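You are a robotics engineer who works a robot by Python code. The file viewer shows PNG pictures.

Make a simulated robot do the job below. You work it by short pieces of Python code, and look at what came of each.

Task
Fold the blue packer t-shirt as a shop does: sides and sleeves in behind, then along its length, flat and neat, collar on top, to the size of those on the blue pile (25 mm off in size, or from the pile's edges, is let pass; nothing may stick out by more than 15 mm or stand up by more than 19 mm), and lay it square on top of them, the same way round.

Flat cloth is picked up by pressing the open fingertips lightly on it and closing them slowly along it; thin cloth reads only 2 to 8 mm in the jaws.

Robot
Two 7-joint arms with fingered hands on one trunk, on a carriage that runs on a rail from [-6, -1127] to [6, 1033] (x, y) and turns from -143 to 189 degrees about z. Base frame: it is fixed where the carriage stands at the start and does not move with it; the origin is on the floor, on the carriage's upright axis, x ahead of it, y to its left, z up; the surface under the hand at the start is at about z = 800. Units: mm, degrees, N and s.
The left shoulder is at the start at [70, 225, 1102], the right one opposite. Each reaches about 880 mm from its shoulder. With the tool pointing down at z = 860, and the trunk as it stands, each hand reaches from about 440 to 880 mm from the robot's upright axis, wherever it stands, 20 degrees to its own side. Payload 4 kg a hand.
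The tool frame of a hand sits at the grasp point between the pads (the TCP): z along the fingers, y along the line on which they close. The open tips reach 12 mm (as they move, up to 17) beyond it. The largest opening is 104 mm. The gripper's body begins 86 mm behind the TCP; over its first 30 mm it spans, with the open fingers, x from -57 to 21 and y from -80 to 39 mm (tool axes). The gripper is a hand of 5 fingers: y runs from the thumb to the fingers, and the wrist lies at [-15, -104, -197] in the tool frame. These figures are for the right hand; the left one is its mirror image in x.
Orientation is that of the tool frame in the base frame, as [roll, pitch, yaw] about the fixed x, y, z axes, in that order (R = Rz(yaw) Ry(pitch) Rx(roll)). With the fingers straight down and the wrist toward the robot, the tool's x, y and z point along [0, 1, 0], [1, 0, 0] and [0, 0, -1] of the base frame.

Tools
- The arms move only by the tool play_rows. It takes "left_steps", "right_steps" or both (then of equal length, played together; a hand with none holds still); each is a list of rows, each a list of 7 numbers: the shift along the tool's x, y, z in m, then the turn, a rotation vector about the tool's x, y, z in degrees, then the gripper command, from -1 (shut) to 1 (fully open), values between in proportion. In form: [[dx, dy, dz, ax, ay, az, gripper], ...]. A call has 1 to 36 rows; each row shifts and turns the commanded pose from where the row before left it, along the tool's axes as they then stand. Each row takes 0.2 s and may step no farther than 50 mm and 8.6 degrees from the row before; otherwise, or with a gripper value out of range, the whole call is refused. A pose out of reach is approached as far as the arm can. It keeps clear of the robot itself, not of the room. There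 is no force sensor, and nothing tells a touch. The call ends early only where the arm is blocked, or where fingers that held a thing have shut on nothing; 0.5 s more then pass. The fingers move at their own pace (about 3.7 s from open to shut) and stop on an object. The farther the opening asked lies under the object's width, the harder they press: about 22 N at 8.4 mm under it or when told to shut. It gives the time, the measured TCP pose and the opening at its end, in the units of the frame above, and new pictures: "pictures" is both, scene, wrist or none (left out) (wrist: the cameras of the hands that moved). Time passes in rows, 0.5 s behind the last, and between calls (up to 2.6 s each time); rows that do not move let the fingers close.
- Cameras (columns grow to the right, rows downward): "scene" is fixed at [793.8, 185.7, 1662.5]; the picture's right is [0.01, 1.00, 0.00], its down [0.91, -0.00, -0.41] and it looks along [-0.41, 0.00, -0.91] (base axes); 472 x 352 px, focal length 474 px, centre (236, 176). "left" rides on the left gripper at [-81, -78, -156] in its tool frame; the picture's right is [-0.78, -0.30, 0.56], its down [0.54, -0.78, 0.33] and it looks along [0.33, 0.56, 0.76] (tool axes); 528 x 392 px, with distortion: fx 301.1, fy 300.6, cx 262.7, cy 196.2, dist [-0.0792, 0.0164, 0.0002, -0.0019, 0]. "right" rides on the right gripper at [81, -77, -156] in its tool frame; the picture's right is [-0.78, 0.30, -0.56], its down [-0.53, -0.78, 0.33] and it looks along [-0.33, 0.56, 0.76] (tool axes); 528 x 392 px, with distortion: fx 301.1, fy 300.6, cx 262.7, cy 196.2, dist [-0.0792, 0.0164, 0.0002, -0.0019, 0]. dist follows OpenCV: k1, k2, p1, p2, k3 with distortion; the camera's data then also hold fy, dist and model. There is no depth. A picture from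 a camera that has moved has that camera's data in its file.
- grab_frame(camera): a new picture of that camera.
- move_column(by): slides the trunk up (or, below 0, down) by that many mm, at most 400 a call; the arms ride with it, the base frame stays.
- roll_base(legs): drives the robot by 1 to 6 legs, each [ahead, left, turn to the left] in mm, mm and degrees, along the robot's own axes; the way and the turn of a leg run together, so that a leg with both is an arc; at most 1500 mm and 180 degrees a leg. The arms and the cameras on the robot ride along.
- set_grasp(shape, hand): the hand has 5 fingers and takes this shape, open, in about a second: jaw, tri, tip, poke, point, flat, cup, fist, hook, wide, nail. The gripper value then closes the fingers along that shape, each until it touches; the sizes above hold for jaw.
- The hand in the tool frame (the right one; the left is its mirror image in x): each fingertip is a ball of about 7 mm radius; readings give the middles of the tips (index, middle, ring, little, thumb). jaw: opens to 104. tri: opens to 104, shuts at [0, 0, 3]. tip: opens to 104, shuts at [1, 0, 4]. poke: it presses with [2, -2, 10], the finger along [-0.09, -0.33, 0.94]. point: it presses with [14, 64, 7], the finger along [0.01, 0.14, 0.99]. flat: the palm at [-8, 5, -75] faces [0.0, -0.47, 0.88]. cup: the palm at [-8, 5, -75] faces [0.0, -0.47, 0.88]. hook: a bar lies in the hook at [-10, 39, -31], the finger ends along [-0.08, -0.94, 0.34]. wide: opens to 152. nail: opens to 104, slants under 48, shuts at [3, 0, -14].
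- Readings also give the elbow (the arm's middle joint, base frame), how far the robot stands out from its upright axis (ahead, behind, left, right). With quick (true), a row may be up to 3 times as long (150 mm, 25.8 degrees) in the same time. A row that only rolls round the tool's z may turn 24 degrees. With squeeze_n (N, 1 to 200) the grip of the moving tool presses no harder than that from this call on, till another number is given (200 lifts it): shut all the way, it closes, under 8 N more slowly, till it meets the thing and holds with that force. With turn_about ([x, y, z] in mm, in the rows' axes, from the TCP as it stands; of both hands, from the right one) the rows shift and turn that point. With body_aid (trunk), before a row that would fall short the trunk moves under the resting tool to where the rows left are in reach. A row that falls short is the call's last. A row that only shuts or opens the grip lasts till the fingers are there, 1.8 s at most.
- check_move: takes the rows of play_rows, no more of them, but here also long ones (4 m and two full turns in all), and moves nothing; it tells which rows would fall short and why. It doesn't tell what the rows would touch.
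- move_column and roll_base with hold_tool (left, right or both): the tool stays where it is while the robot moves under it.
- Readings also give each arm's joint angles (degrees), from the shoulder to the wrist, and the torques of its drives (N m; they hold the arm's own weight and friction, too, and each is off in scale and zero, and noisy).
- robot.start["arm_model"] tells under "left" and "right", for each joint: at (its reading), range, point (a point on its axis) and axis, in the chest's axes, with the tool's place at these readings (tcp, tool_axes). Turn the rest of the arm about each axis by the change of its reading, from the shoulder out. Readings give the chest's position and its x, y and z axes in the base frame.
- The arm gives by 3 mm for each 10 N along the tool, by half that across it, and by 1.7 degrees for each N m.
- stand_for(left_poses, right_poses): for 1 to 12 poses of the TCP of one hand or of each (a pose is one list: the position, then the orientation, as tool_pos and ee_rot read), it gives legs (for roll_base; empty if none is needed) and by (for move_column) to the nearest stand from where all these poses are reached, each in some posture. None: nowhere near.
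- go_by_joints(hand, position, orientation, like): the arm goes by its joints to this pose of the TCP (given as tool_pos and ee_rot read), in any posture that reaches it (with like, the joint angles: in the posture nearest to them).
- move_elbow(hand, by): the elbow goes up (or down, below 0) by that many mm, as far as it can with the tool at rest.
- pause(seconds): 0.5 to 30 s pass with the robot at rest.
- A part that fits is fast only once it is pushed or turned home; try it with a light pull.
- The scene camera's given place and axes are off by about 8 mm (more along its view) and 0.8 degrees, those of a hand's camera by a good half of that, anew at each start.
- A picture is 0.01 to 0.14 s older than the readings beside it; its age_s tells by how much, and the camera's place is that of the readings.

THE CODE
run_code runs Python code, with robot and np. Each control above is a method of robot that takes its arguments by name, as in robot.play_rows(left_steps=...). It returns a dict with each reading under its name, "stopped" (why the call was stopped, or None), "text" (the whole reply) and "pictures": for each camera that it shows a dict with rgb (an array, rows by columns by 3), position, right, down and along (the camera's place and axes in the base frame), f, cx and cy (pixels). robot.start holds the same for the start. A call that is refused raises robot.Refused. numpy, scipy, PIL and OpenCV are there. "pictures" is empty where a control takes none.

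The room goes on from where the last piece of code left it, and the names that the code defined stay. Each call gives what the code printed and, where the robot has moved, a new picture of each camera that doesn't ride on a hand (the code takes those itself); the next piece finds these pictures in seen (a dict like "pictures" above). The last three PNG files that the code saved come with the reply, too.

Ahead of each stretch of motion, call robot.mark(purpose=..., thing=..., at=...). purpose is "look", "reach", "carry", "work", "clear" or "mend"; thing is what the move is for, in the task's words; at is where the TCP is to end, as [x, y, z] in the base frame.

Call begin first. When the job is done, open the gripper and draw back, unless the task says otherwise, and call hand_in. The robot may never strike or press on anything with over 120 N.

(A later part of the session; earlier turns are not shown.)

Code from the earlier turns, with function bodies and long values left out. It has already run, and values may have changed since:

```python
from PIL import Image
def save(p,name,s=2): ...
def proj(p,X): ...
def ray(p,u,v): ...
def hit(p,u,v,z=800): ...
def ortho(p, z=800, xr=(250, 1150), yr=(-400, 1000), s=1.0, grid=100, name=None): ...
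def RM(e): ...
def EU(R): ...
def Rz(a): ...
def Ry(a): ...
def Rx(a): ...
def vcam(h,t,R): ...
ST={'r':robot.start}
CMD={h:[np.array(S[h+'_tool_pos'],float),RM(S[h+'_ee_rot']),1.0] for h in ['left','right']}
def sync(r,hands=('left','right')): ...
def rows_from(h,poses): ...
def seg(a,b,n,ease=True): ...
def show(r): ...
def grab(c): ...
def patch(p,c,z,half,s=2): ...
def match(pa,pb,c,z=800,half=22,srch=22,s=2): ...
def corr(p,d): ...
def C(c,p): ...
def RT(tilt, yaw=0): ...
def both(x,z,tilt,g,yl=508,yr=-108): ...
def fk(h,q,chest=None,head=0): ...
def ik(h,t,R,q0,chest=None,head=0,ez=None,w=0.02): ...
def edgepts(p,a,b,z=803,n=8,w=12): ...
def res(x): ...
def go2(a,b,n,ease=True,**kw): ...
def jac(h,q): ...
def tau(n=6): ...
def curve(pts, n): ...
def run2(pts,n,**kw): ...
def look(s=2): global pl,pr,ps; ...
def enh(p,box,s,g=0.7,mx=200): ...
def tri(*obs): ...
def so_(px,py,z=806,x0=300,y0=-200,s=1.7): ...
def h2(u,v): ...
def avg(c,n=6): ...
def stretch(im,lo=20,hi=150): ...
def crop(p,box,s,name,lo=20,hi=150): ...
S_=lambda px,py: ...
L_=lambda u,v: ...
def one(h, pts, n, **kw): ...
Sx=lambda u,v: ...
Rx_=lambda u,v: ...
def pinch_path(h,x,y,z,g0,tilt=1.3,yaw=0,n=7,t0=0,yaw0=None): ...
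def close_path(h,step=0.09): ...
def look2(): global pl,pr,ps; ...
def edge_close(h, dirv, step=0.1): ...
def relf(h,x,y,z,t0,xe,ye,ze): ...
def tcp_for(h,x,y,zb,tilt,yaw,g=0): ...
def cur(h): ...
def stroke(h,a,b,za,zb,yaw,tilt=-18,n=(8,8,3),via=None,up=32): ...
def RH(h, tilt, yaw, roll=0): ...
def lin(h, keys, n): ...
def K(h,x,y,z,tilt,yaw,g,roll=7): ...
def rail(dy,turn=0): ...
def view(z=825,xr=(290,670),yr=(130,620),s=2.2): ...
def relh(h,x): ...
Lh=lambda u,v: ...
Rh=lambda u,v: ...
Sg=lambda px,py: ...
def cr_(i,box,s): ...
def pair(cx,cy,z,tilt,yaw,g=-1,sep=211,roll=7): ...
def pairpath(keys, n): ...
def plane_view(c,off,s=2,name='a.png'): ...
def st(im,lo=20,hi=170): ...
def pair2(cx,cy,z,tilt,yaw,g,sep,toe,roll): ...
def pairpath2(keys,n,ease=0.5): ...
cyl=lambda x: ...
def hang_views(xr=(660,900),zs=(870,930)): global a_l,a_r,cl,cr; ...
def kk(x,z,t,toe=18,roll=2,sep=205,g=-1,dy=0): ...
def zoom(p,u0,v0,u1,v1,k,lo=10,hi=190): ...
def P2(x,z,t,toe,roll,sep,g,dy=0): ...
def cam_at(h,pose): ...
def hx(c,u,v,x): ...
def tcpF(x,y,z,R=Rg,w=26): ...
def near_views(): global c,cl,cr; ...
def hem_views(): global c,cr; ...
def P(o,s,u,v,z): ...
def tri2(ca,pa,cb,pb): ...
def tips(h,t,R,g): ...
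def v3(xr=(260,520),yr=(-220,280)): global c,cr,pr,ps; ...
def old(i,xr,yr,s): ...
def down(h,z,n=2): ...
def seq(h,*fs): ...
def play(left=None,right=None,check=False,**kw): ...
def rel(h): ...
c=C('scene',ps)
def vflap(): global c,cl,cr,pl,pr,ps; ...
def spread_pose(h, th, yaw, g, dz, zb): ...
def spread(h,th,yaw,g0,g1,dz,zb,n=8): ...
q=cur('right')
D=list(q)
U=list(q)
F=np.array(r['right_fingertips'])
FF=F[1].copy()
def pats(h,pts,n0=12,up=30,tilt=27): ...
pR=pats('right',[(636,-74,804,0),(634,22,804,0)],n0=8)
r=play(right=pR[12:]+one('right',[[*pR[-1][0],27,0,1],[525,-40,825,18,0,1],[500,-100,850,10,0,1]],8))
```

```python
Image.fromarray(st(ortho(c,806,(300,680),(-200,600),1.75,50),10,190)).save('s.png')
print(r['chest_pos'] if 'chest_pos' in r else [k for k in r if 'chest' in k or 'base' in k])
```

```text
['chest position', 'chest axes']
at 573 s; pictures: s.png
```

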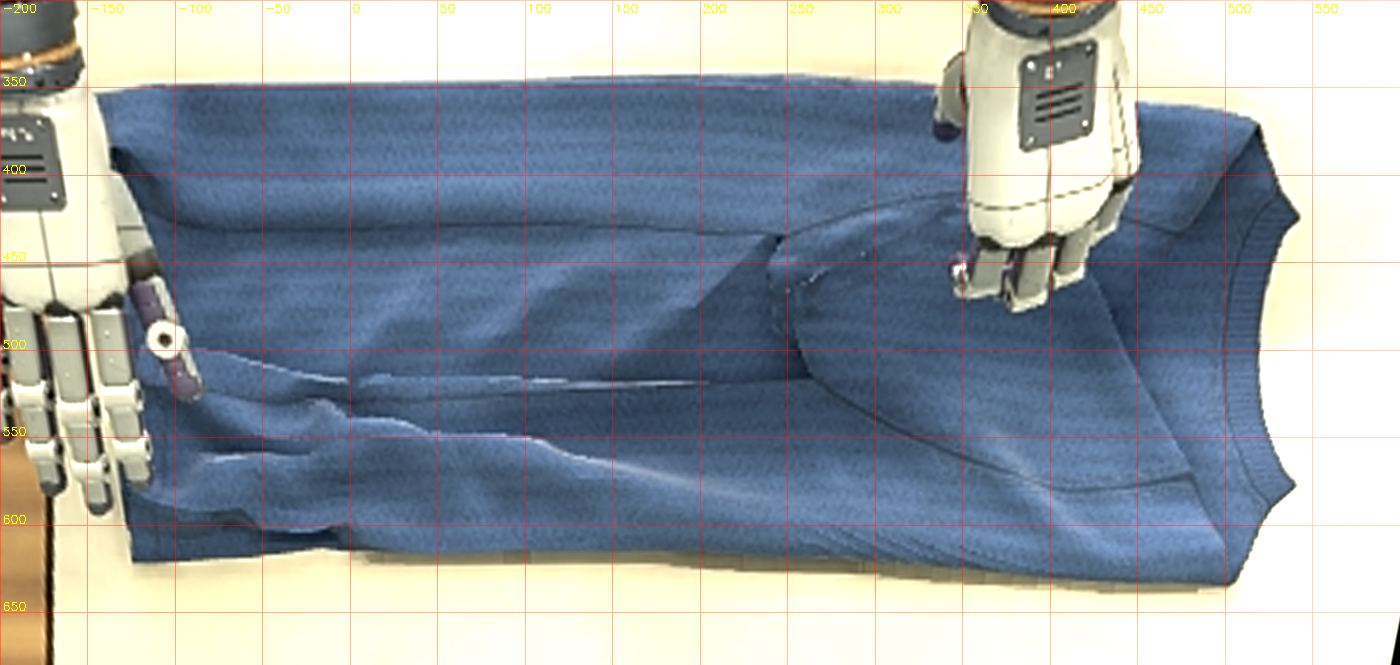

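```python
Q={'left':ST['r']['left_joints'] if 'left_joints' in ST['r'] else None}
print([k for k in ST['r'] if 'joint' in k])
q0={'left':np.array([58,57,-74,100,46,-60,94.]),'right':np.array([45,55,-70,100,20,-55,100.])}
def chk(name,L,Rr,by,head,cz):
    o=name+f' by {by} head {head} cz {cz}: '
    for h,P_ in (('left',L),('right',Rr)):
        q,e,el,m=ik(h,P_[0],P_[1],q0[h],chest=[1,by,cz],head=head); o+=f'{h} e{e:.1f} m{m:.0f} q{np.round(q).astype(int).tolist()} '
    print(o)
for head in (-50,-60):
  for cz in (1212,1300):
    chk('pinch',K('left',594,-116,812,0,-87,0),K('right',378,-136,812,0,-87,0),190,head,cz)
    chk('up',K('left',594,0,960,10,-88,0),K('right',378,-10,960,10,-88,0),190,head,cz)
    chk('end',K('left',600,490,835,35,-90,0),K('right',385,500,835,35,-90,0),640,head,cz)
    chk('end',K('left',600,490,835,35,-90,0),K('right',385,500,835,35,-90,0),800,head,cz)
    chk('clamp',K('left',605,500,815,0,-90,0),K('right',392,510,815,0,-90,0),800,head,cz)
```

```text
['left_joint angles', 'left_joint torques', 'right_joint angles', 'right_joint torques', "right joints allow a turn about the tool's z of"]
pinch by 190 head -50 cz 1212: left e0.0 m67 q[53, 49, -68, 77, 87, -44, -18] right e0.0 m13 q[62, 0, -96, 87, 29, -102, 128] 
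up by 190 head -50 cz 1212: left e0.0 m40 q[56, 79, -65, 104, 106, -40, -23] right e0.0 m0 q[91, -23, -104, 92, 64, -115, 153] 
end by 640 head -50 cz 1212: left e0.0 m54 q[22, 77, -60, 90, 14, 31, 55] right e55.4 m0 q[12, -23, -82, 73, -63, -115, 102] 
end by 800 head -50 cz 1212: left e0.0 m65 q[42, 57, -68, 79, -10, 20, 78] right e0.0 m2 q[19, -21, -65, 69, -64, -106, 96] 
clamp by 800 head -50 cz 1212: left e0.0 m70 q[57, 49, -71, 74, 94, -45, -26] right e0.0 m11 q[63, -7, -97, 83, 32, -104, 133] 
pinch by 190 head -50 cz 1300: left e0.0 m62 q[52, 43, -77, 64, 98, -34, -31] right e0.0 m20 q[36, -3, -75, 75, -4, -95, 109] 
up by 190 head -50 cz 1300: left e0.0 m46 q[41, 74, -60, 98, 105, -33, -31] right e0.0 m0 q[74, -22, -109, 86, 47, -115, 150] 
end by 640 head -50 cz 1300: left e0.0 m70 q[21, 66, -63, 74, 14, 38, 49] right e57.7 m0 q[17, -23, -90, 60, -47, -114, 118] 
end by 800 head -50 cz 1300: left e0.0 m61 q[34, 46, -60, 63, -10, 28, 69] right e0.0 m0 q[20, -23, -68, 50, -58, -100, 113] 
clamp by 800 head -50 cz 1300: left e0.0 m57 q[55, 43, -82, 61, 107, -35, -40] right e0.0 m15 q[38, -8, -80, 71, -1, -98, 116] 
pinch by 190 head -60 cz 1212: left e0.0 m59 q[48, 65, -69, 85, 91, -37, -16] right e0.0 m12 q[54, -11, -90, 79, 18, -100, 115] 
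up by 190 head -60 cz 1212: left e0.0 m35 q[59, 97, -76, 109, 119, -32, -32] right e36.7 m0 q[82, -23, -98, 94, 48, -115, 141] 
end by 640 head -60 cz 1212: left e0.0 m51 q[6, 90, -60, 93, 45, 41, 31] right e73.8 m0 q[10, -23, -90, 74, -62, -111, 101] 
end by 800 head -60 cz 1212: left e0.0 m58 q[36, 71, -71, 86, 27, 21, 48] right e10.6 m0 q[35, -23, -90, 65, -34, -113, 108] 
clamp by 800 head -60 cz 1212: left e0.0 m61 q[48, 65, -67, 83, 97, -39, -24] right e0.0 m6 q[53, -17, -90, 74, 17, -103, 119] 
pinch by 190 head -60 cz 1300: left e0.0 m59 q[50, 58, -83, 73, 105, -25, -29] right e0.0 m10 q[37, -13, -80, 66, -4, -89, 106] 
up by 190 head -60 cz 1300: left e0.0 m35 q[31, 91, -61, 103, 129, -20, -48] right e26.5 m0 q[61, -23, -101, 85, 25, -115, 133] 
end by 640 head -60 cz 1300: left e0.0 m66 q[10, 76, -65, 78, 39, 45, 31] right e76.6 m0 q[8, -23, -90, 62, -59, -105, 113] 
end by 800 head -60 cz 1300: left e0.0 m68 q[22, 58, -55, 70, 10, 27, 54] right e23.1 m0 q[28, -23, -90, 52, -38, -102, 117] 
clamp by 800 head -60 cz 1300: left e0.0 m50 q[52, 59, -84, 70, 114, -28, -40] right e0.0 m4 q[36, -19, -81, 61, -4, -92, 111]
at 573 s; pictures: none, as the robot has not moved
```

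```python
def mar(L,Rr,by,head,cz):
    o=[]
    for h,P_ in (('left',L),('right',Rr)):
        q,e,el,m=ik(h,P_[0],P_[1],q0[h],chest=[1,by,cz],head=head); o.append(int(m) if e<1 else -int(e))
    return o
for head in (-30,-40):
  for cz in (1212,1320):
    print('head',head,'cz',cz)
    for by in (120,190,260): print('  pinch',by,mar(K('left',594,-116,812,0,-87,0),K('right',378,-136,812,0,-87,0),by,head,cz),'up',mar(K('left',594,-50,930,5,-88,0),K('right',378,-65,930,5,-88,0),by,head,cz))
    for by in (740,820,900): print('  end',by,mar(K('left',600,490,835,30,-90,0),K('right',385,500,835,30,-90,0),by,head,cz),'hi',mar(K('left',600,400,930,15,-90,0),K('right',385,400,930,15,-90,0),by,head,cz),'clamp',mar(K('left',605,500,815,0,-90,0),K('right',392,510,815,0,-90,0),by,head,cz),'hang',mar(K('left',605,380,1150,0,-90,0),K('right',392,380,1150,0,-90,0),by,head,cz+110))
```

```text
head -30 cz 1212
  pinch 120 [52, 5] up [57, 0]
  pinch 190 [39, 3] up [58, 5]
  pinch 260 [17, 12] up [46, 12]
  end 740 [59, 3] hi [43, 8] clamp [49, 8] hang [31, 18]
  end 820 [46, 10] hi [26, 6] clamp [33, 6] hang [-17, 17]
  end 900 [27, 16] hi [-29, 7] clamp [-19, 12] hang [-65, 13]
head -30 cz 1320
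  pinch 120 [42, 9] up [63, 4]
  pinch 190 [15, 15] up [54, 6]
  pinch 260 [-32, 21] up [41, 3]
  end 740 [42, 6] hi [36, 2] clamp [36, 7] hang [31, 14]
  end 820 [15, 9] hi [-6, 0] clamp [-13, 12] hang [-21, 9]
  end 900 [-32, 13] hi [-53, 9] clamp [-53, 19] hang [-70, 21]
head -40 cz 1212
  pinch 120 [66, 8] up [48, 7]
  pinch 190 [56, 8] up [56, 12]
  pinch 260 [43, 16] up [61, 14]
  end 740 [65, 0] hi [60, 8] clamp [65, 7] hang [45, 20]
  end 820 [62, 8] hi [46, 6] clamp [52, 11] hang [31, 9]
  end 900 [48, 0] hi [19, 4] clamp [29, 16] hang [-32, 10]
head -40 cz 1320
  pinch 120 [58, 14] up [56, 1]
  pinch 190 [43, 18] up [64, 4]
  pinch 260 [-1, 24] up [58, 3]
  end 740 [55, 3] hi [28, 1] clamp [51, 11] hang [50, 15]
  end 820 [41, 10] hi [39, 5] clamp [32, 16] hang [28, 19]
  end 900 [-3, 15] hi [-19, 13] clamp [-22, 23] hang [-37, 17]
at 573 s; pictures: none, as the robot has not moved
```

```python
robot.mark(purpose='reach',thing='hem corners of the blue t-shirt',at=[594,-112,870])
r=robot.move_column(by=65); sync(r)
r=robot.set_grasp(shape='jaw',hand='right'); sync(r); CMD['right'][2]=1.0
r=robot.roll_base(legs=[rail(40,-30)]); sync(r); show(r)
pL=lin('left',[K('left',570,-40,915,-3,-70,-0.1),K('left',594,-112,868,0,-87,-0.1)],18)
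pR=lin('right',[K('right',350,-165,895,3,-70,0.2),K('right',378,-132,868,0,-87,-0.1)],18)
r=play(left=pL,right=pR,check=True)
if r['text'].startswith('every'):
    r=play(left=pL,right=pR); look2()
    cl=C('left',avg('left',3)); cr=C('right',avg('right',3))
    Image.fromarray(np.vstack([st(ortho(cr,806,(330,480),(-200,20),4,25),10,190),st(ortho(cl,806,(500,650),(-200,20),4,25),10,190)])).save('a.png')
```

```text
t 577.0 stopped None
left [464.5, 128.7, 967.1] [-166.5, 0.1, 75.4] w 49.9 cmd [464.5 128.7 967.1] q [59.3, 57.7, -75.0, 130.9, 47.1, -93.7, 94.5] tau [9.72, 6.61, 4.09, 1.12, -0.36, 0.02, -0.07] elb [508.0, 465.0, 1180.0]
right [291.2, -267.8, 913.1] [169.8, -0.1, 60.5] w 104.0 cmd [ 291.2 -267.8  913.1] q [45.7, 55.8, -71.1, 115.2, 19.4, -54.6, 62.8] tau [12.27, 4.26, 5.86, 4.19, -0.6, 0.35, -0.03] elb [-143.0, -292.0, 1136.0]
base [-0.7, 229.3, -39.5] [0.7, 231.9, 1276.2]
every row is in reach
left fingertips at the last pose, as now bent (base frame): [[589.0, -145.0, 865.0], [606.0, -144.0, 863.0], [623.0, -143.0, 865.0], [640.0, -145.0, 875.0], [593.0, -79.0, 865.0]]
right fingertips at the last pose, as now bent (base frame): [[388.0, -190.0, 866.0], [371.0, -191.0, 863.0], [354.0, -193.0, 864.0], [336.0, -189.0, 881.0], [375.0, -72.0, 866.0]]
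t 581.2 stopped None
left [593.9, -112.3, 868.1] [-180.0, 7.2, 2.9] w 47.1 cmd [ 594. -112.  868.] q [61.3, 24.5, -72.0, 54.8, 89.0, -47.6, -27.6] tau [17.8, 2.95, 3.98, 1.64, 0.33, 0.7, -0.08] elb [494.0, 278.0, 1129.0]
right [377.8, -131.2, 867.9] [-179.9, -7.0, 3.1] w 46.7 cmd [ 378. -132.  868.] q [39.1, 12.1, -66.0, 95.3, 2.8, -107.5, 107.7] tau [13.82, -1.9, 3.61, 5.78, -0.68, 0.0, -0.03] elb [46.0, -166.0, 1020.0]
base [-0.7, 229.3, -39.5] [1.2, 232.1, 1276.0]
at 581 s; pictures: scene, h.png, s.png, a.png
```

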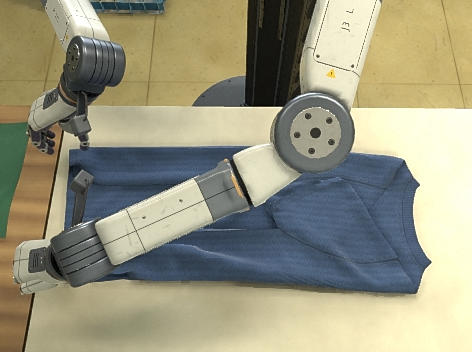

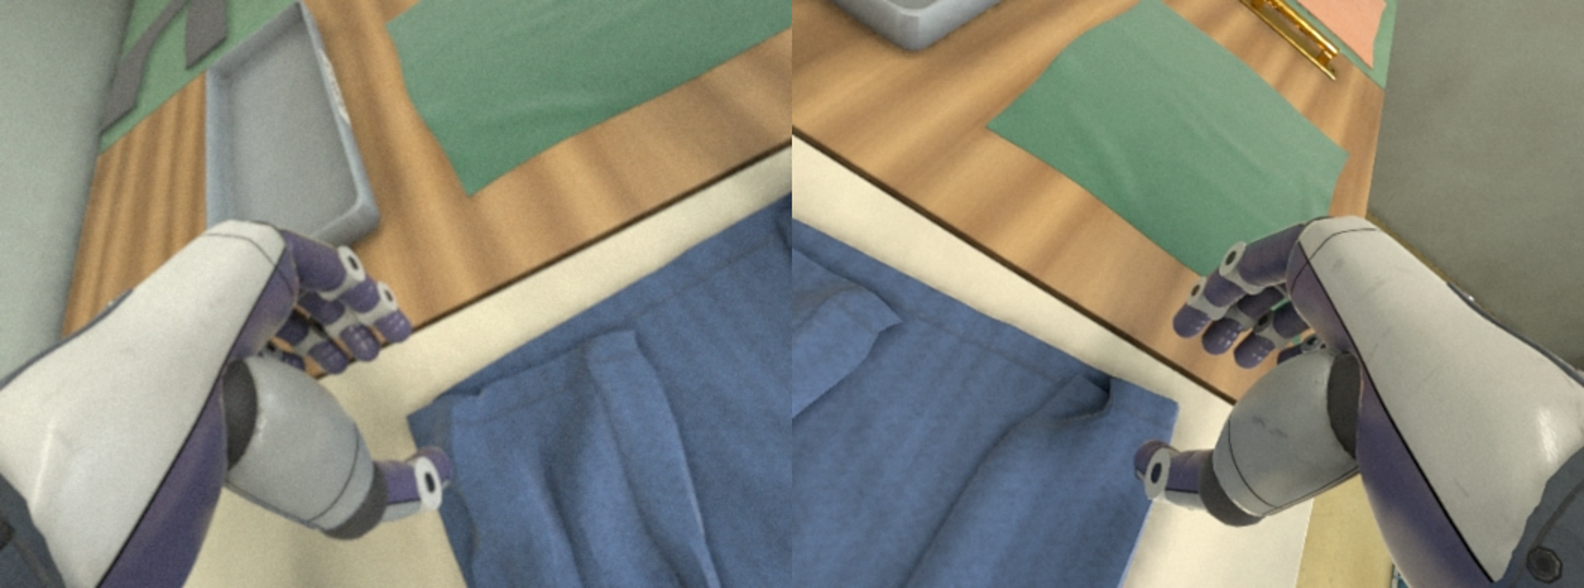

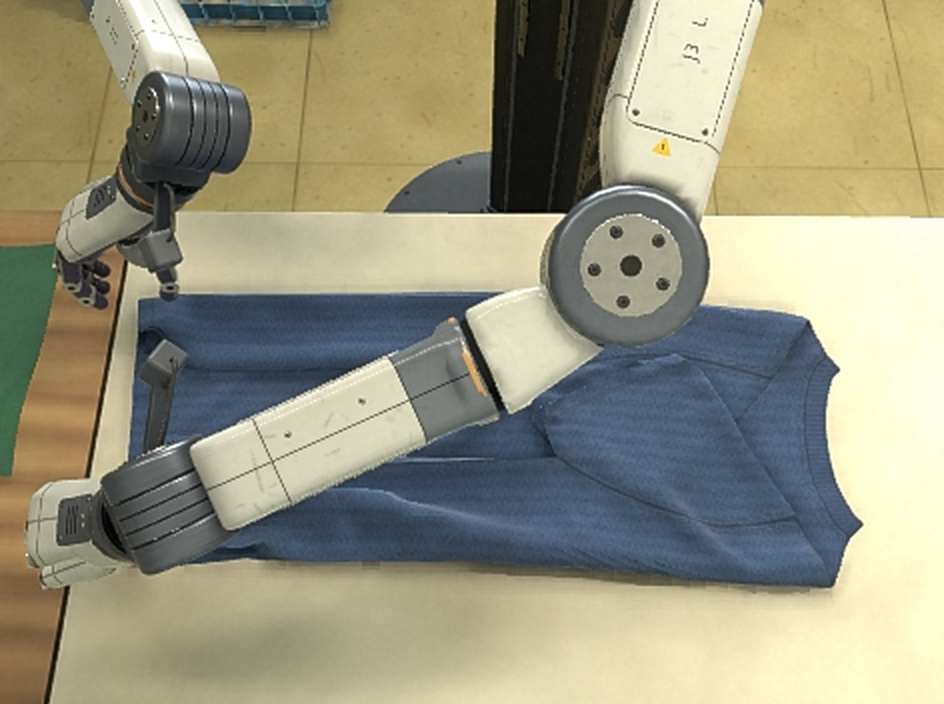

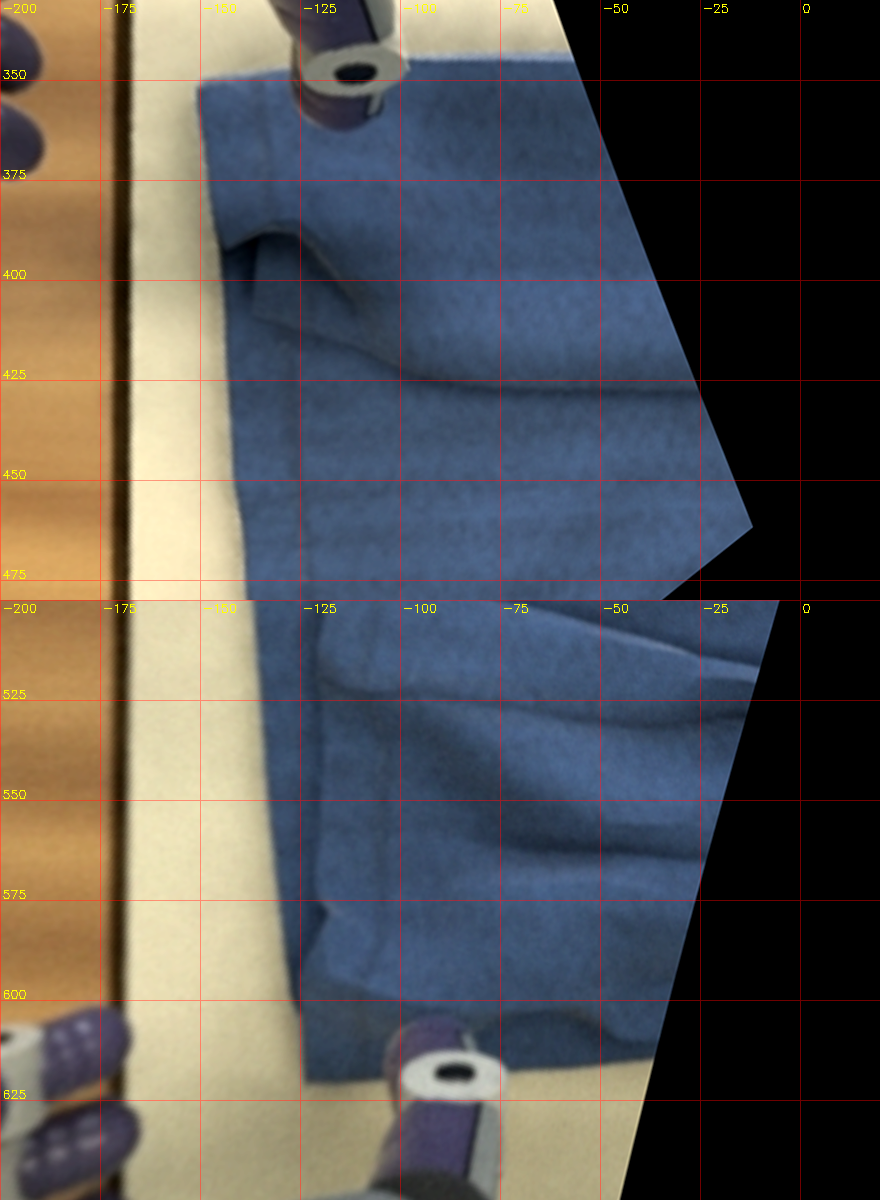

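```python
robot.mark(purpose='work',thing='hem of the blue t-shirt, for the lengthwise fold',at=[593,-92,813])
d=np.array([np.cos(np.radians(-87)),np.sin(np.radians(-87)),0])
pL=seq('left',lambda:lin('left',[K('left',594,-114,835,-3,-87,-0.1),K('left',594,-114,812,-3,-87,-0.1)],7),lambda:edge_close('left',d))
pR=seq('right',lambda:lin('right',[K('right',375,-135,835,-3,-87,-0.1),K('right',375,-135,812.5,-3,-87,-0.1)],7),lambda:edge_close('right',d))
r=play(left=pL,right=pR,check=True)
if r['text'].startswith('every'):
    r=play(left=pL,right=pR); look2()
```

```text
every row is in reach
left fingertips at the last pose, as now bent (base frame): [[588.0, -123.0, 807.0], [604.0, -123.0, 805.0], [622.0, -123.0, 807.0], [638.0, -125.0, 817.0], [591.0, -61.0, 811.0]]
right fingertips at the last pose, as now bent (base frame): [[382.0, -143.0, 808.0], [365.0, -145.0, 806.0], [349.0, -146.0, 808.0], [333.0, -149.0, 818.0], [372.0, -81.0, 811.0]]
t 586.0 stopped None
left [592.7, -94.5, 815.6] [-177.4, 7.0, 2.9] w 6.4 cmd [592.9 -92.6 812. ] q [58.5, 22.5, -73.9, 48.7, 91.1, -45.6, -33.1] tau [14.69, 3.53, 2.62, 0.58, -0.01, 0.15, -0.24] elb [484.0, 271.0, 1113.0]
right [373.8, -113.2, 813.8] [-177.3, -7.2, 3.3] w 10.3 cmd [ 373.9 -113.6  812.5] q [35.0, 11.2, -67.5, 90.2, 1.7, -100.5, 110.3] tau [11.83, -2.63, 3.18, 5.22, -0.55, -0.1, -0.05] elb [35.9, -150.0, 1004.0]
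base [-0.7, 229.3, -39.5] [0.5, 232.3, 1275.9]
at 586 s; pictures: scene, h.png, s.png
```

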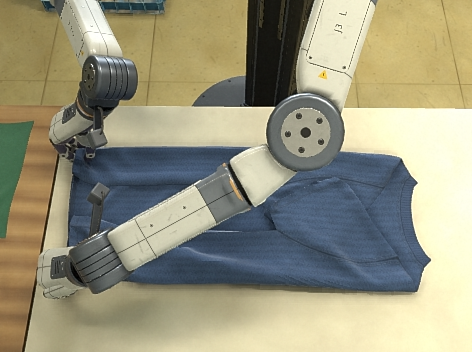

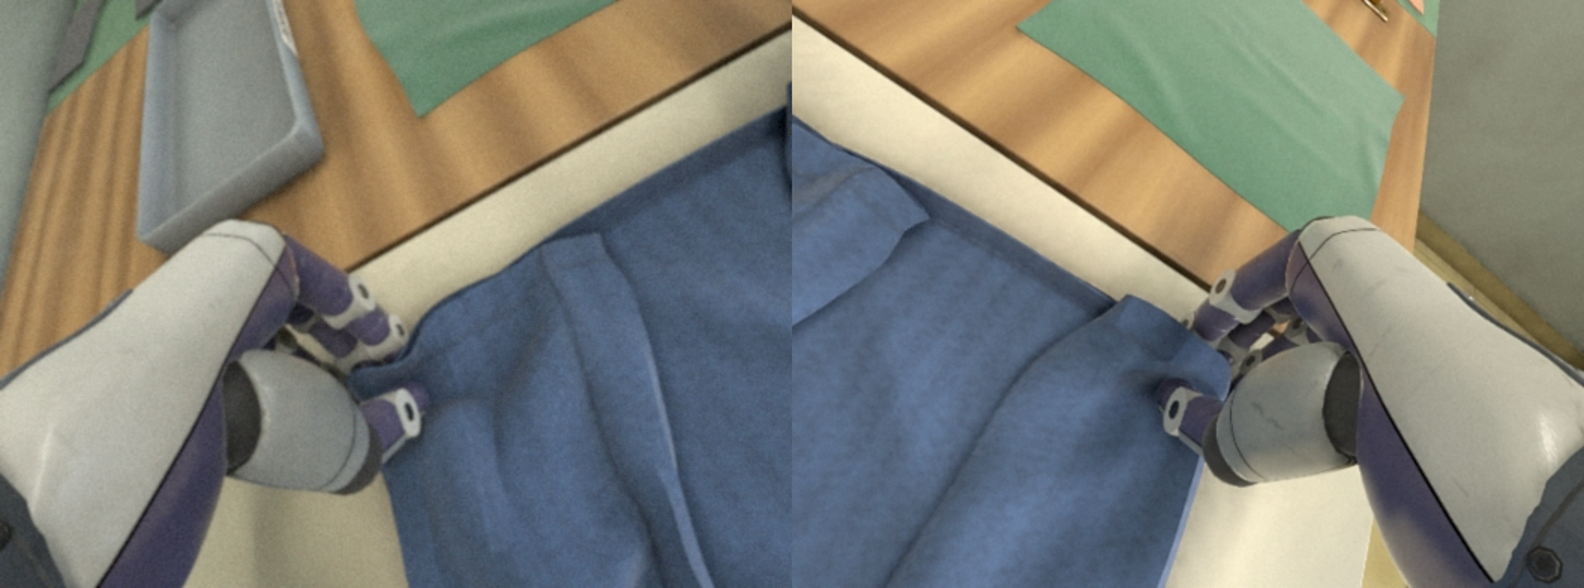

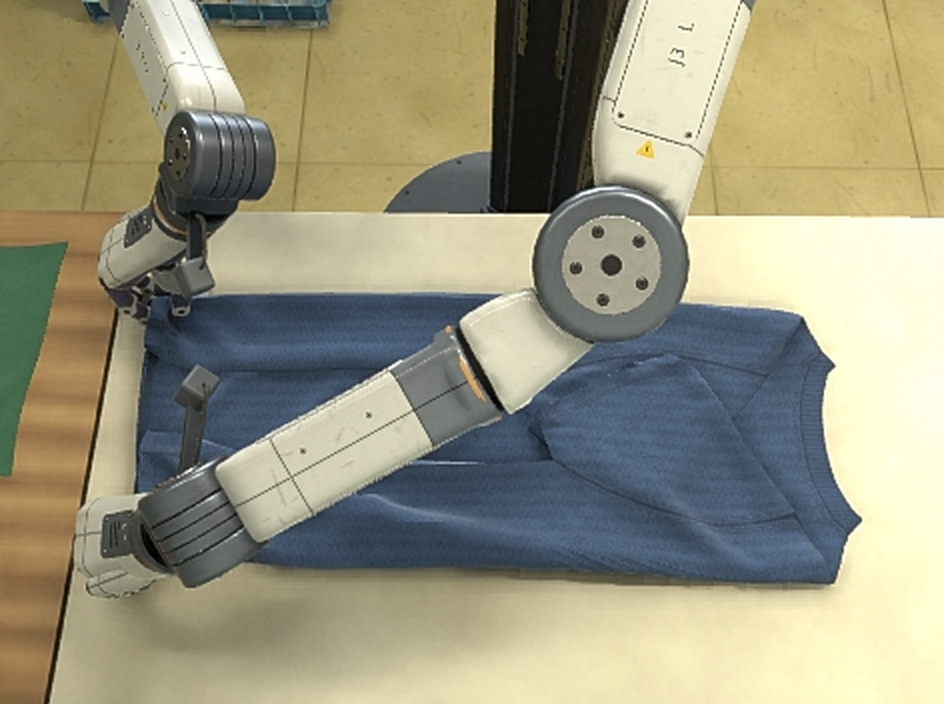

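```python
robot.mark(purpose='work',thing='hem of the blue t-shirt, folded up to the shoulders',at=[594,-72,940])
pL=lin('left',[K('left',594,-100,850,-2,-87,-1),K('left',594,-90,905,2,-88,-1),K('left',594,-72,940,6,-89,-1)],11)
pR=lin('right',[K('right',374,-114,850,-2,-87,-1),K('right',374,-102,905,2,-88,-1),K('right',374,-82,940,6,-89,-1)],11)
r=play(left=pL,right=pR,check=True)
if r['text'].startswith('every'):
    r=play(left=pL,right=pR); look2()
```

```text
every row is in reach
left fingertips at the last pose, as now bent (base frame): [[589.0, -84.0, 938.0], [605.0, -82.0, 936.0], [622.0, -76.0, 937.0], [637.0, -77.0, 948.0], [592.0, -68.0, 940.0]]
right fingertips at the last pose, as now bent (base frame): [[380.0, -92.0, 938.0], [364.0, -93.0, 937.0], [347.0, -90.0, 938.0], [330.0, -90.0, 948.0], [376.0, -77.0, 939.0]]
t 590.2 stopped None
left [594.5, -71.4, 940.6] [174.0, 7.1, 0.8] w 5.3 cmd [594. -72. 940.] q [62.3, 38.1, -70.0, 73.9, 91.5, -47.5, -23.7] tau [15.96, 3.41, 5.21, 1.09, 0.4, 0.7, -0.13] elb [516.0, 352.0, 1152.0]
right [374.0, -81.4, 940.2] [174.1, -7.1, 1.0] w 5.8 cmd [374. -82. 940.] q [80.0, 6.0, -106.9, 101.2, 48.8, -108.6, 149.9] tau [15.96, -0.24, 5.12, 2.09, -0.43, -0.64, 0.0] elb [159.0, -211.0, 1211.0]
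base [-0.7, 229.3, -39.5] [1.4, 231.9, 1276.1]
at 590 s; pictures: scene, h.png, s.png
```

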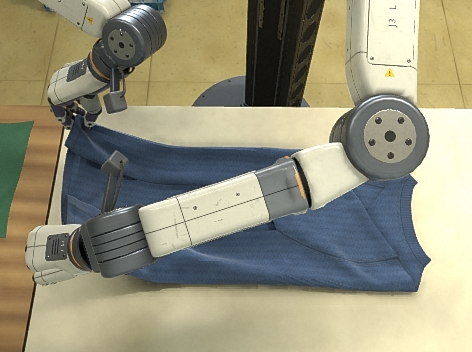

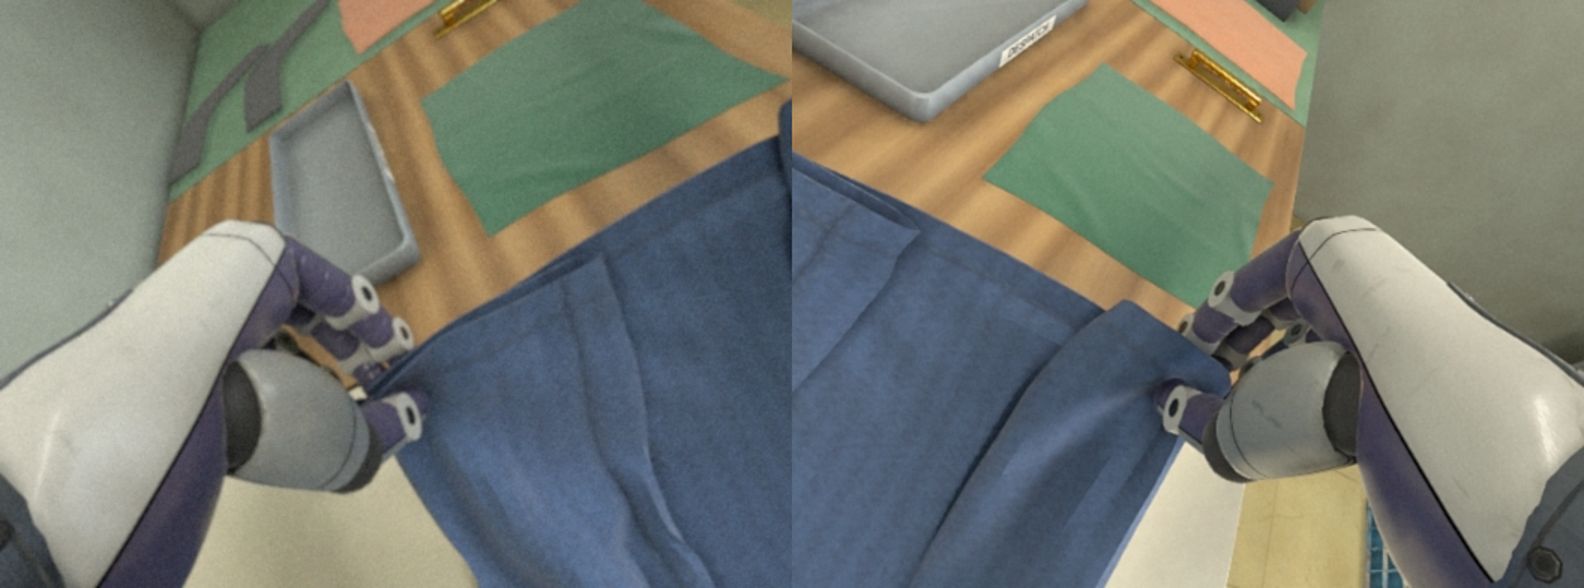

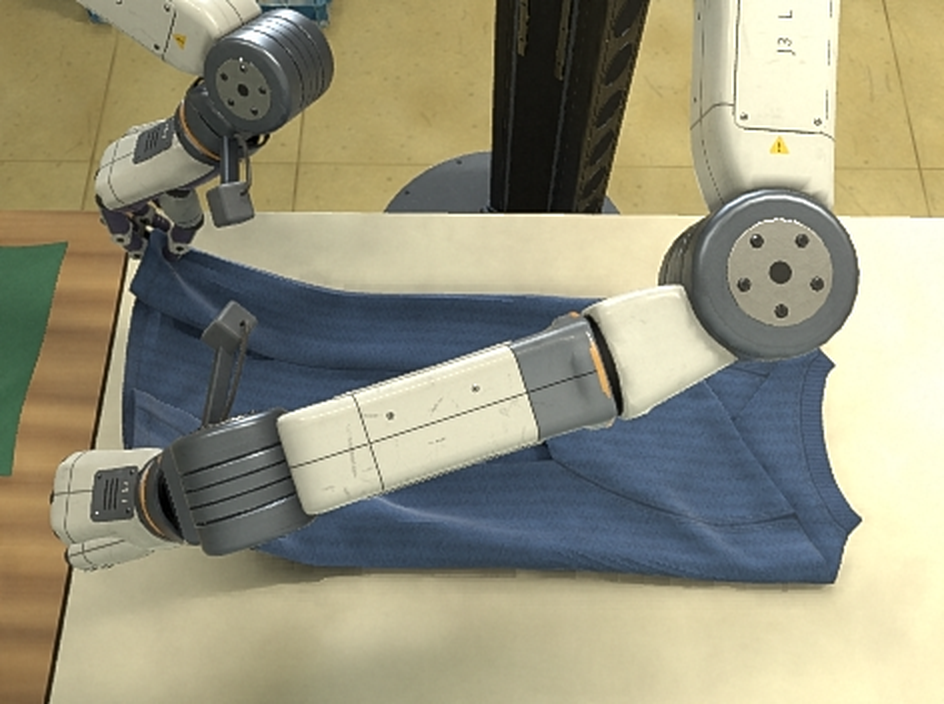

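```python
robot.mark(purpose='work',thing='hem of the blue t-shirt, folded up to the shoulders',at=[594,418,940])
r=robot.roll_base(legs=[rail(490)]); sync(r); show(r)
look2(); c=C('scene',avg('scene',3))
Image.fromarray(st(ortho(c,812,(280,700),(50,620),2.3,50),10,190)).save('a.png')
```

```text
t 593.8 stopped None
left [595.9, 417.0, 940.9] [174.0, 7.1, 0.7] w 5.3 cmd [595.9 417.  940.9] q [62.3, 38.0, -70.1, 73.8, 91.5, -47.5, -23.7] tau [15.98, 4.3, 5.14, 1.36, 0.37, 0.79, -0.12] elb [518.0, 839.0, 1152.0]
right [375.5, 407.6, 940.7] [174.1, -7.1, 0.8] w 5.8 cmd [375.5 407.6 940.7] q [80.0, 6.0, -106.8, 101.2, 48.8, -108.6, 149.9] tau [15.85, -1.1, 5.93, 2.07, -0.52, -0.72, 0.01] elb [160.0, 277.0, 1211.0]
base [5.2, 719.9, -39.7] [3.7, 722.6, 1276.1]
at 595 s; pictures: scene, h.png, s.png, a.png
```

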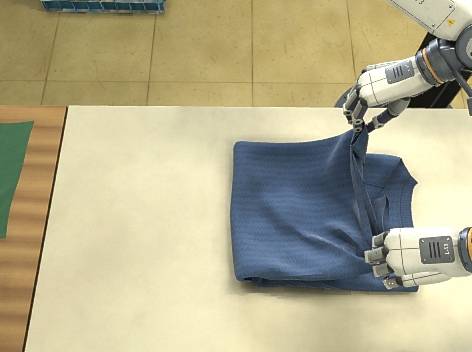

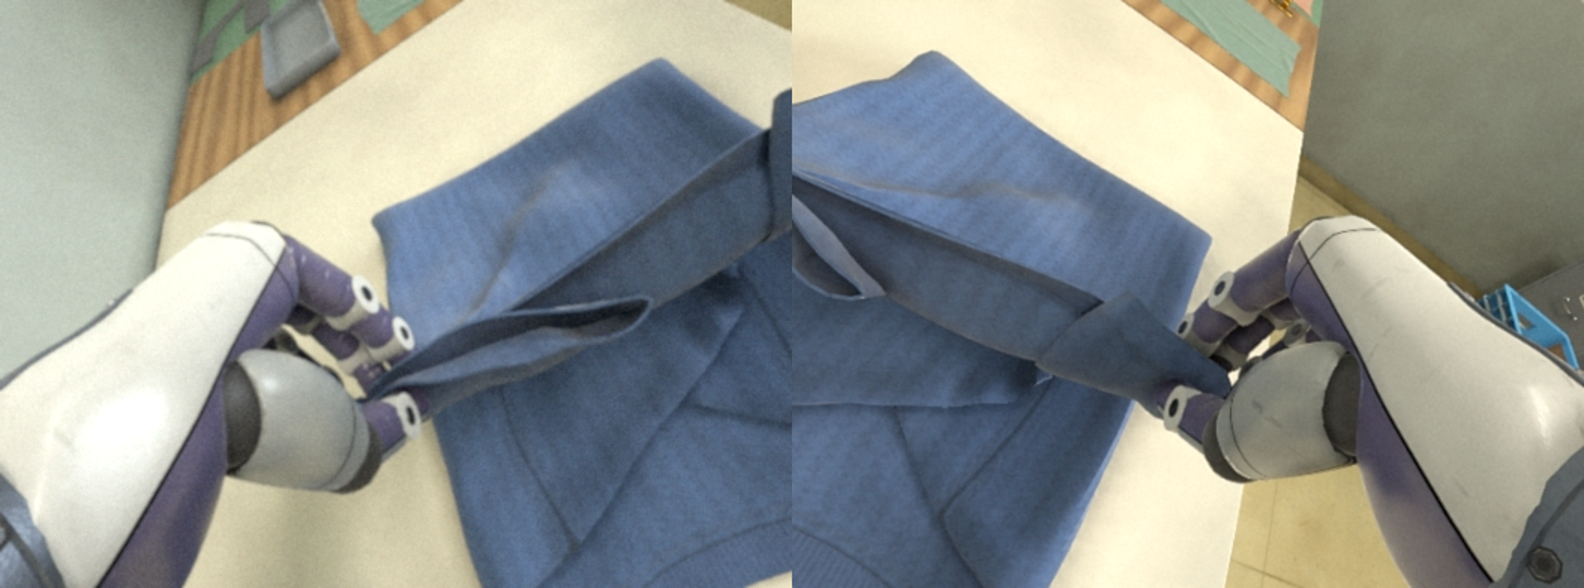

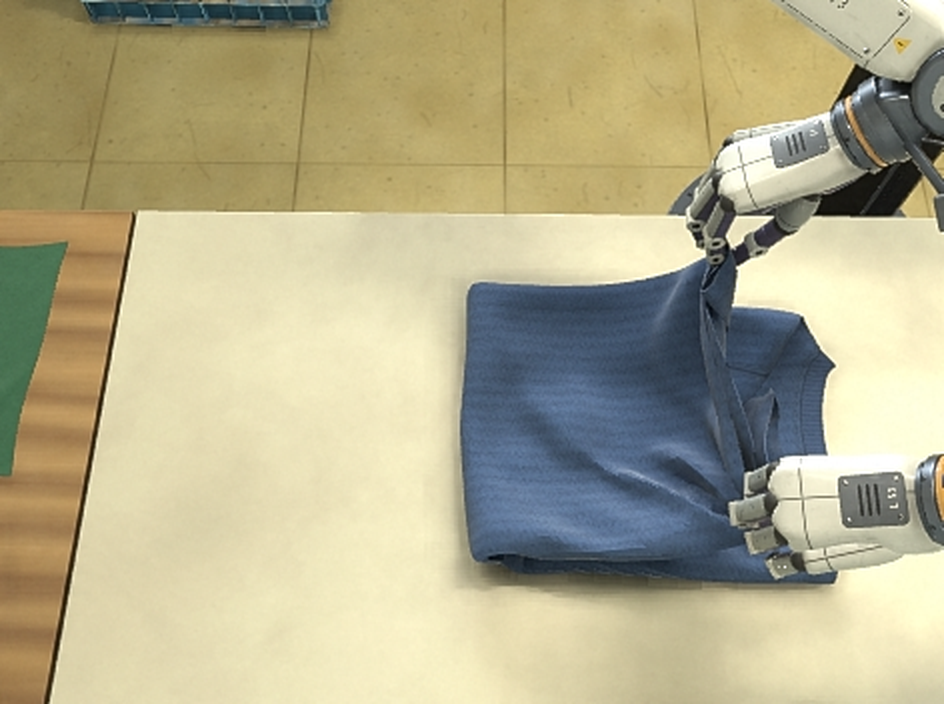

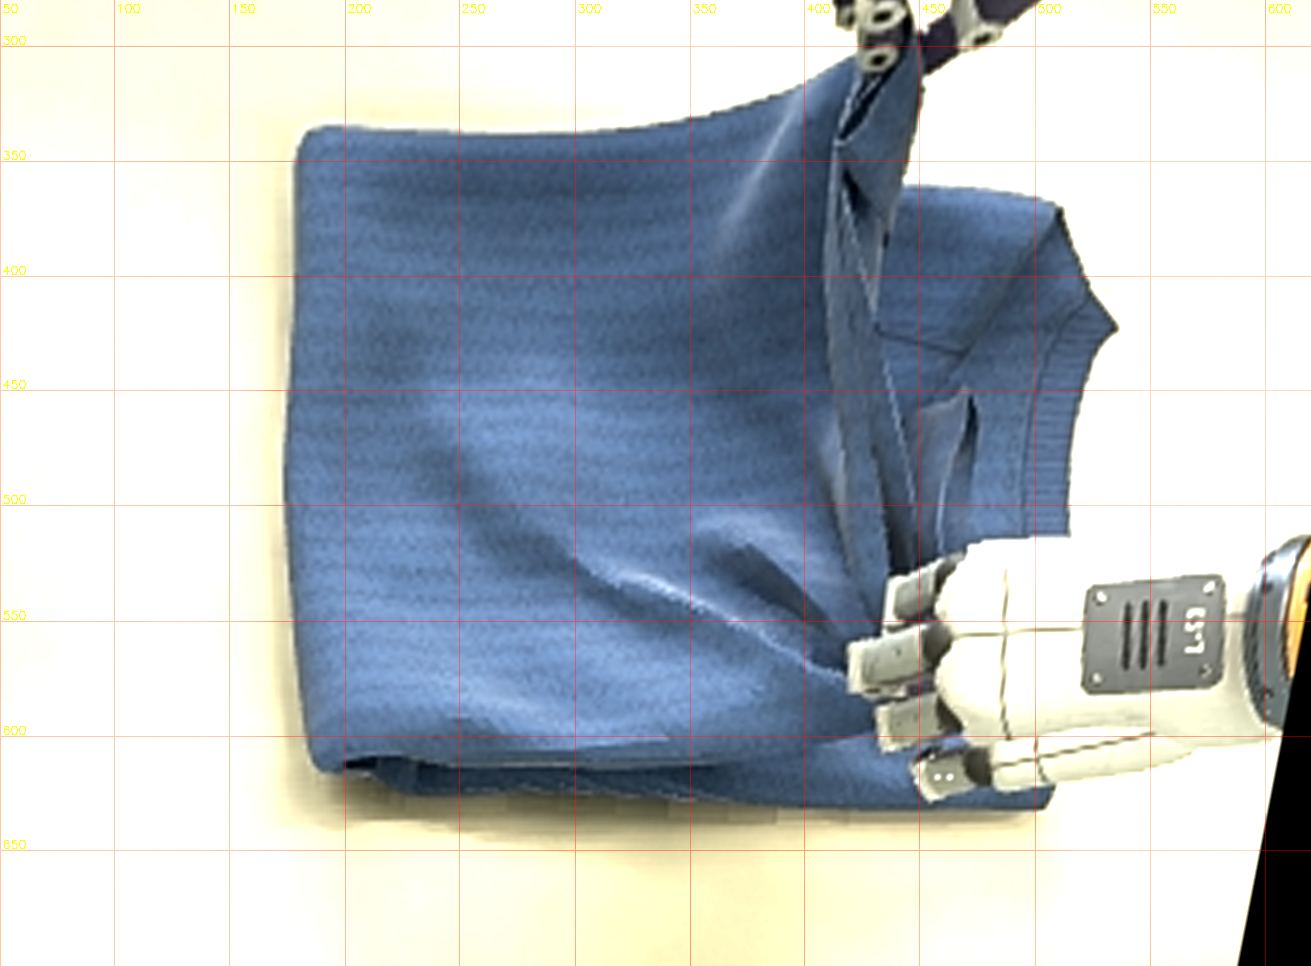

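```python
robot.mark(purpose='work',thing='hem of the blue t-shirt, folded up to the shoulders',at=[607,472,836])
pL=lin('left',[K('left',602,452,895,16,-90,-1),K('left',607,472,836,28,-90,-1)],13)
pR=lin('right',[K('right',382,446,895,16,-90,-1),K('right',386,467,836,28,-90,-1)],13)
r=play(left=pL,right=pR,check=True)
if r['text'].startswith('every'):
    r=play(left=pL,right=pR); look2(); c=C('scene',avg('scene',3))
    Image.fromarray(st(ortho(c,818,(280,700),(50,620),2.3,50),10,190)).save('a.png')
```

```text
right hand would fall short: row 13 (row 13: the arm would meet the robot's body; short by 3.0 mm and 1.0 degrees; the last pose is in reach with the trunk moved by -300.0 mm; with body_aid the robot looks for a place from which the rows are in reach)
left fingertips at the last pose, as now bent (base frame): [[600.0, 460.0, 837.0], [617.0, 461.0, 835.0], [634.0, 468.0, 833.0], [650.0, 471.0, 844.0], [605.0, 475.0, 832.0]]
right fingertips at the last pose, as now bent (base frame): [[391.0, 455.0, 837.0], [374.0, 457.0, 836.0], [358.0, 462.0, 835.0], [341.0, 466.0, 844.0], [388.0, 470.0, 833.0]]
at 595 s; pictures: scene
```

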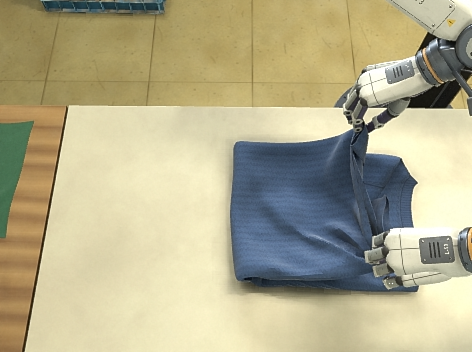

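```python
r=robot.roll_base(legs=[rail(80)],hold_tool='both'); sync(r); show(r)
pL=lin('left',[K('left',602,452,895,16,-90,-1),K('left',607,472,836,28,-90,-1)],13)
pR=lin('right',[K('right',382,446,895,16,-90,-1),K('right',386,467,836,28,-90,-1)],13)
r=play(left=pL,right=pR,check=True)
if r['text'].startswith('every'):
    r=play(left=pL,right=pR); look2(); c=C('scene',avg('scene',3))
    Image.fromarray(st(ortho(c,818,(280,700),(50,620),2.3,50),10,190)).save('a.png')
```

```text
t 598.2 stopped None
left [596.4, 415.4, 940.5] [174.0, 7.1, 0.6] w 5.3 cmd [596.4 415.4 940.5] q [65.9, 23.6, -69.7, 56.7, 91.0, -48.7, -27.1] tau [17.91, 2.45, 4.4, 1.56, 0.42, 0.69, -0.14] elb [505.0, 833.0, 1153.0]
right [376.1, 406.5, 940.1] [174.1, -7.1, 0.8] w 5.8 cmd [376.1 406.5 940.1] q [82.6, 15.6, -108.4, 100.8, 46.3, -100.9, 142.7] tau [16.86, 0.5, 5.78, 1.85, -0.59, -0.61, 0.01] elb [121.0, 317.0, 1227.0]
base [5.0, 804.8, -39.6] [5.0, 800.9, 1276.4]
every row is in reach
left fingertips at the last pose, as now bent (base frame): [[599.0, 461.0, 838.0], [617.0, 462.0, 835.0], [634.0, 469.0, 834.0], [650.0, 472.0, 844.0], [605.0, 476.0, 833.0]]
right fingertips at the last pose, as now bent (base frame): [[391.0, 456.0, 838.0], [374.0, 458.0, 836.0], [358.0, 463.0, 835.0], [341.0, 467.0, 844.0], [388.0, 471.0, 833.0]]
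t 601.4 stopped None
left [606.5, 472.6, 835.6] [152.0, 7.2, 0.2] w 5.3 cmd [607. 472. 836.] q [39.6, 26.8, -46.3, 55.2, 113.1, -36.7, -71.8] tau [14.42, 5.35, 3.68, 3.13, 0.63, 0.2, -0.16] elb [451.9, 904.0, 1047.0]
right [385.6, 467.1, 836.6] [152.1, -7.0, 0.2] w 5.8 cmd [386. 467. 836.] q [62.9, -6.2, -117.3, 75.2, 27.6, -115.1, 149.4] tau [15.14, -2.64, 3.53, 2.33, -0.49, -0.77, -0.02] elb [176.0, 436.0, 1116.0]
base [5.0, 804.8, -39.6] [4.5, 800.9, 1277.1]
at 602 s; pictures: scene, h.png, s.png, a.png
```

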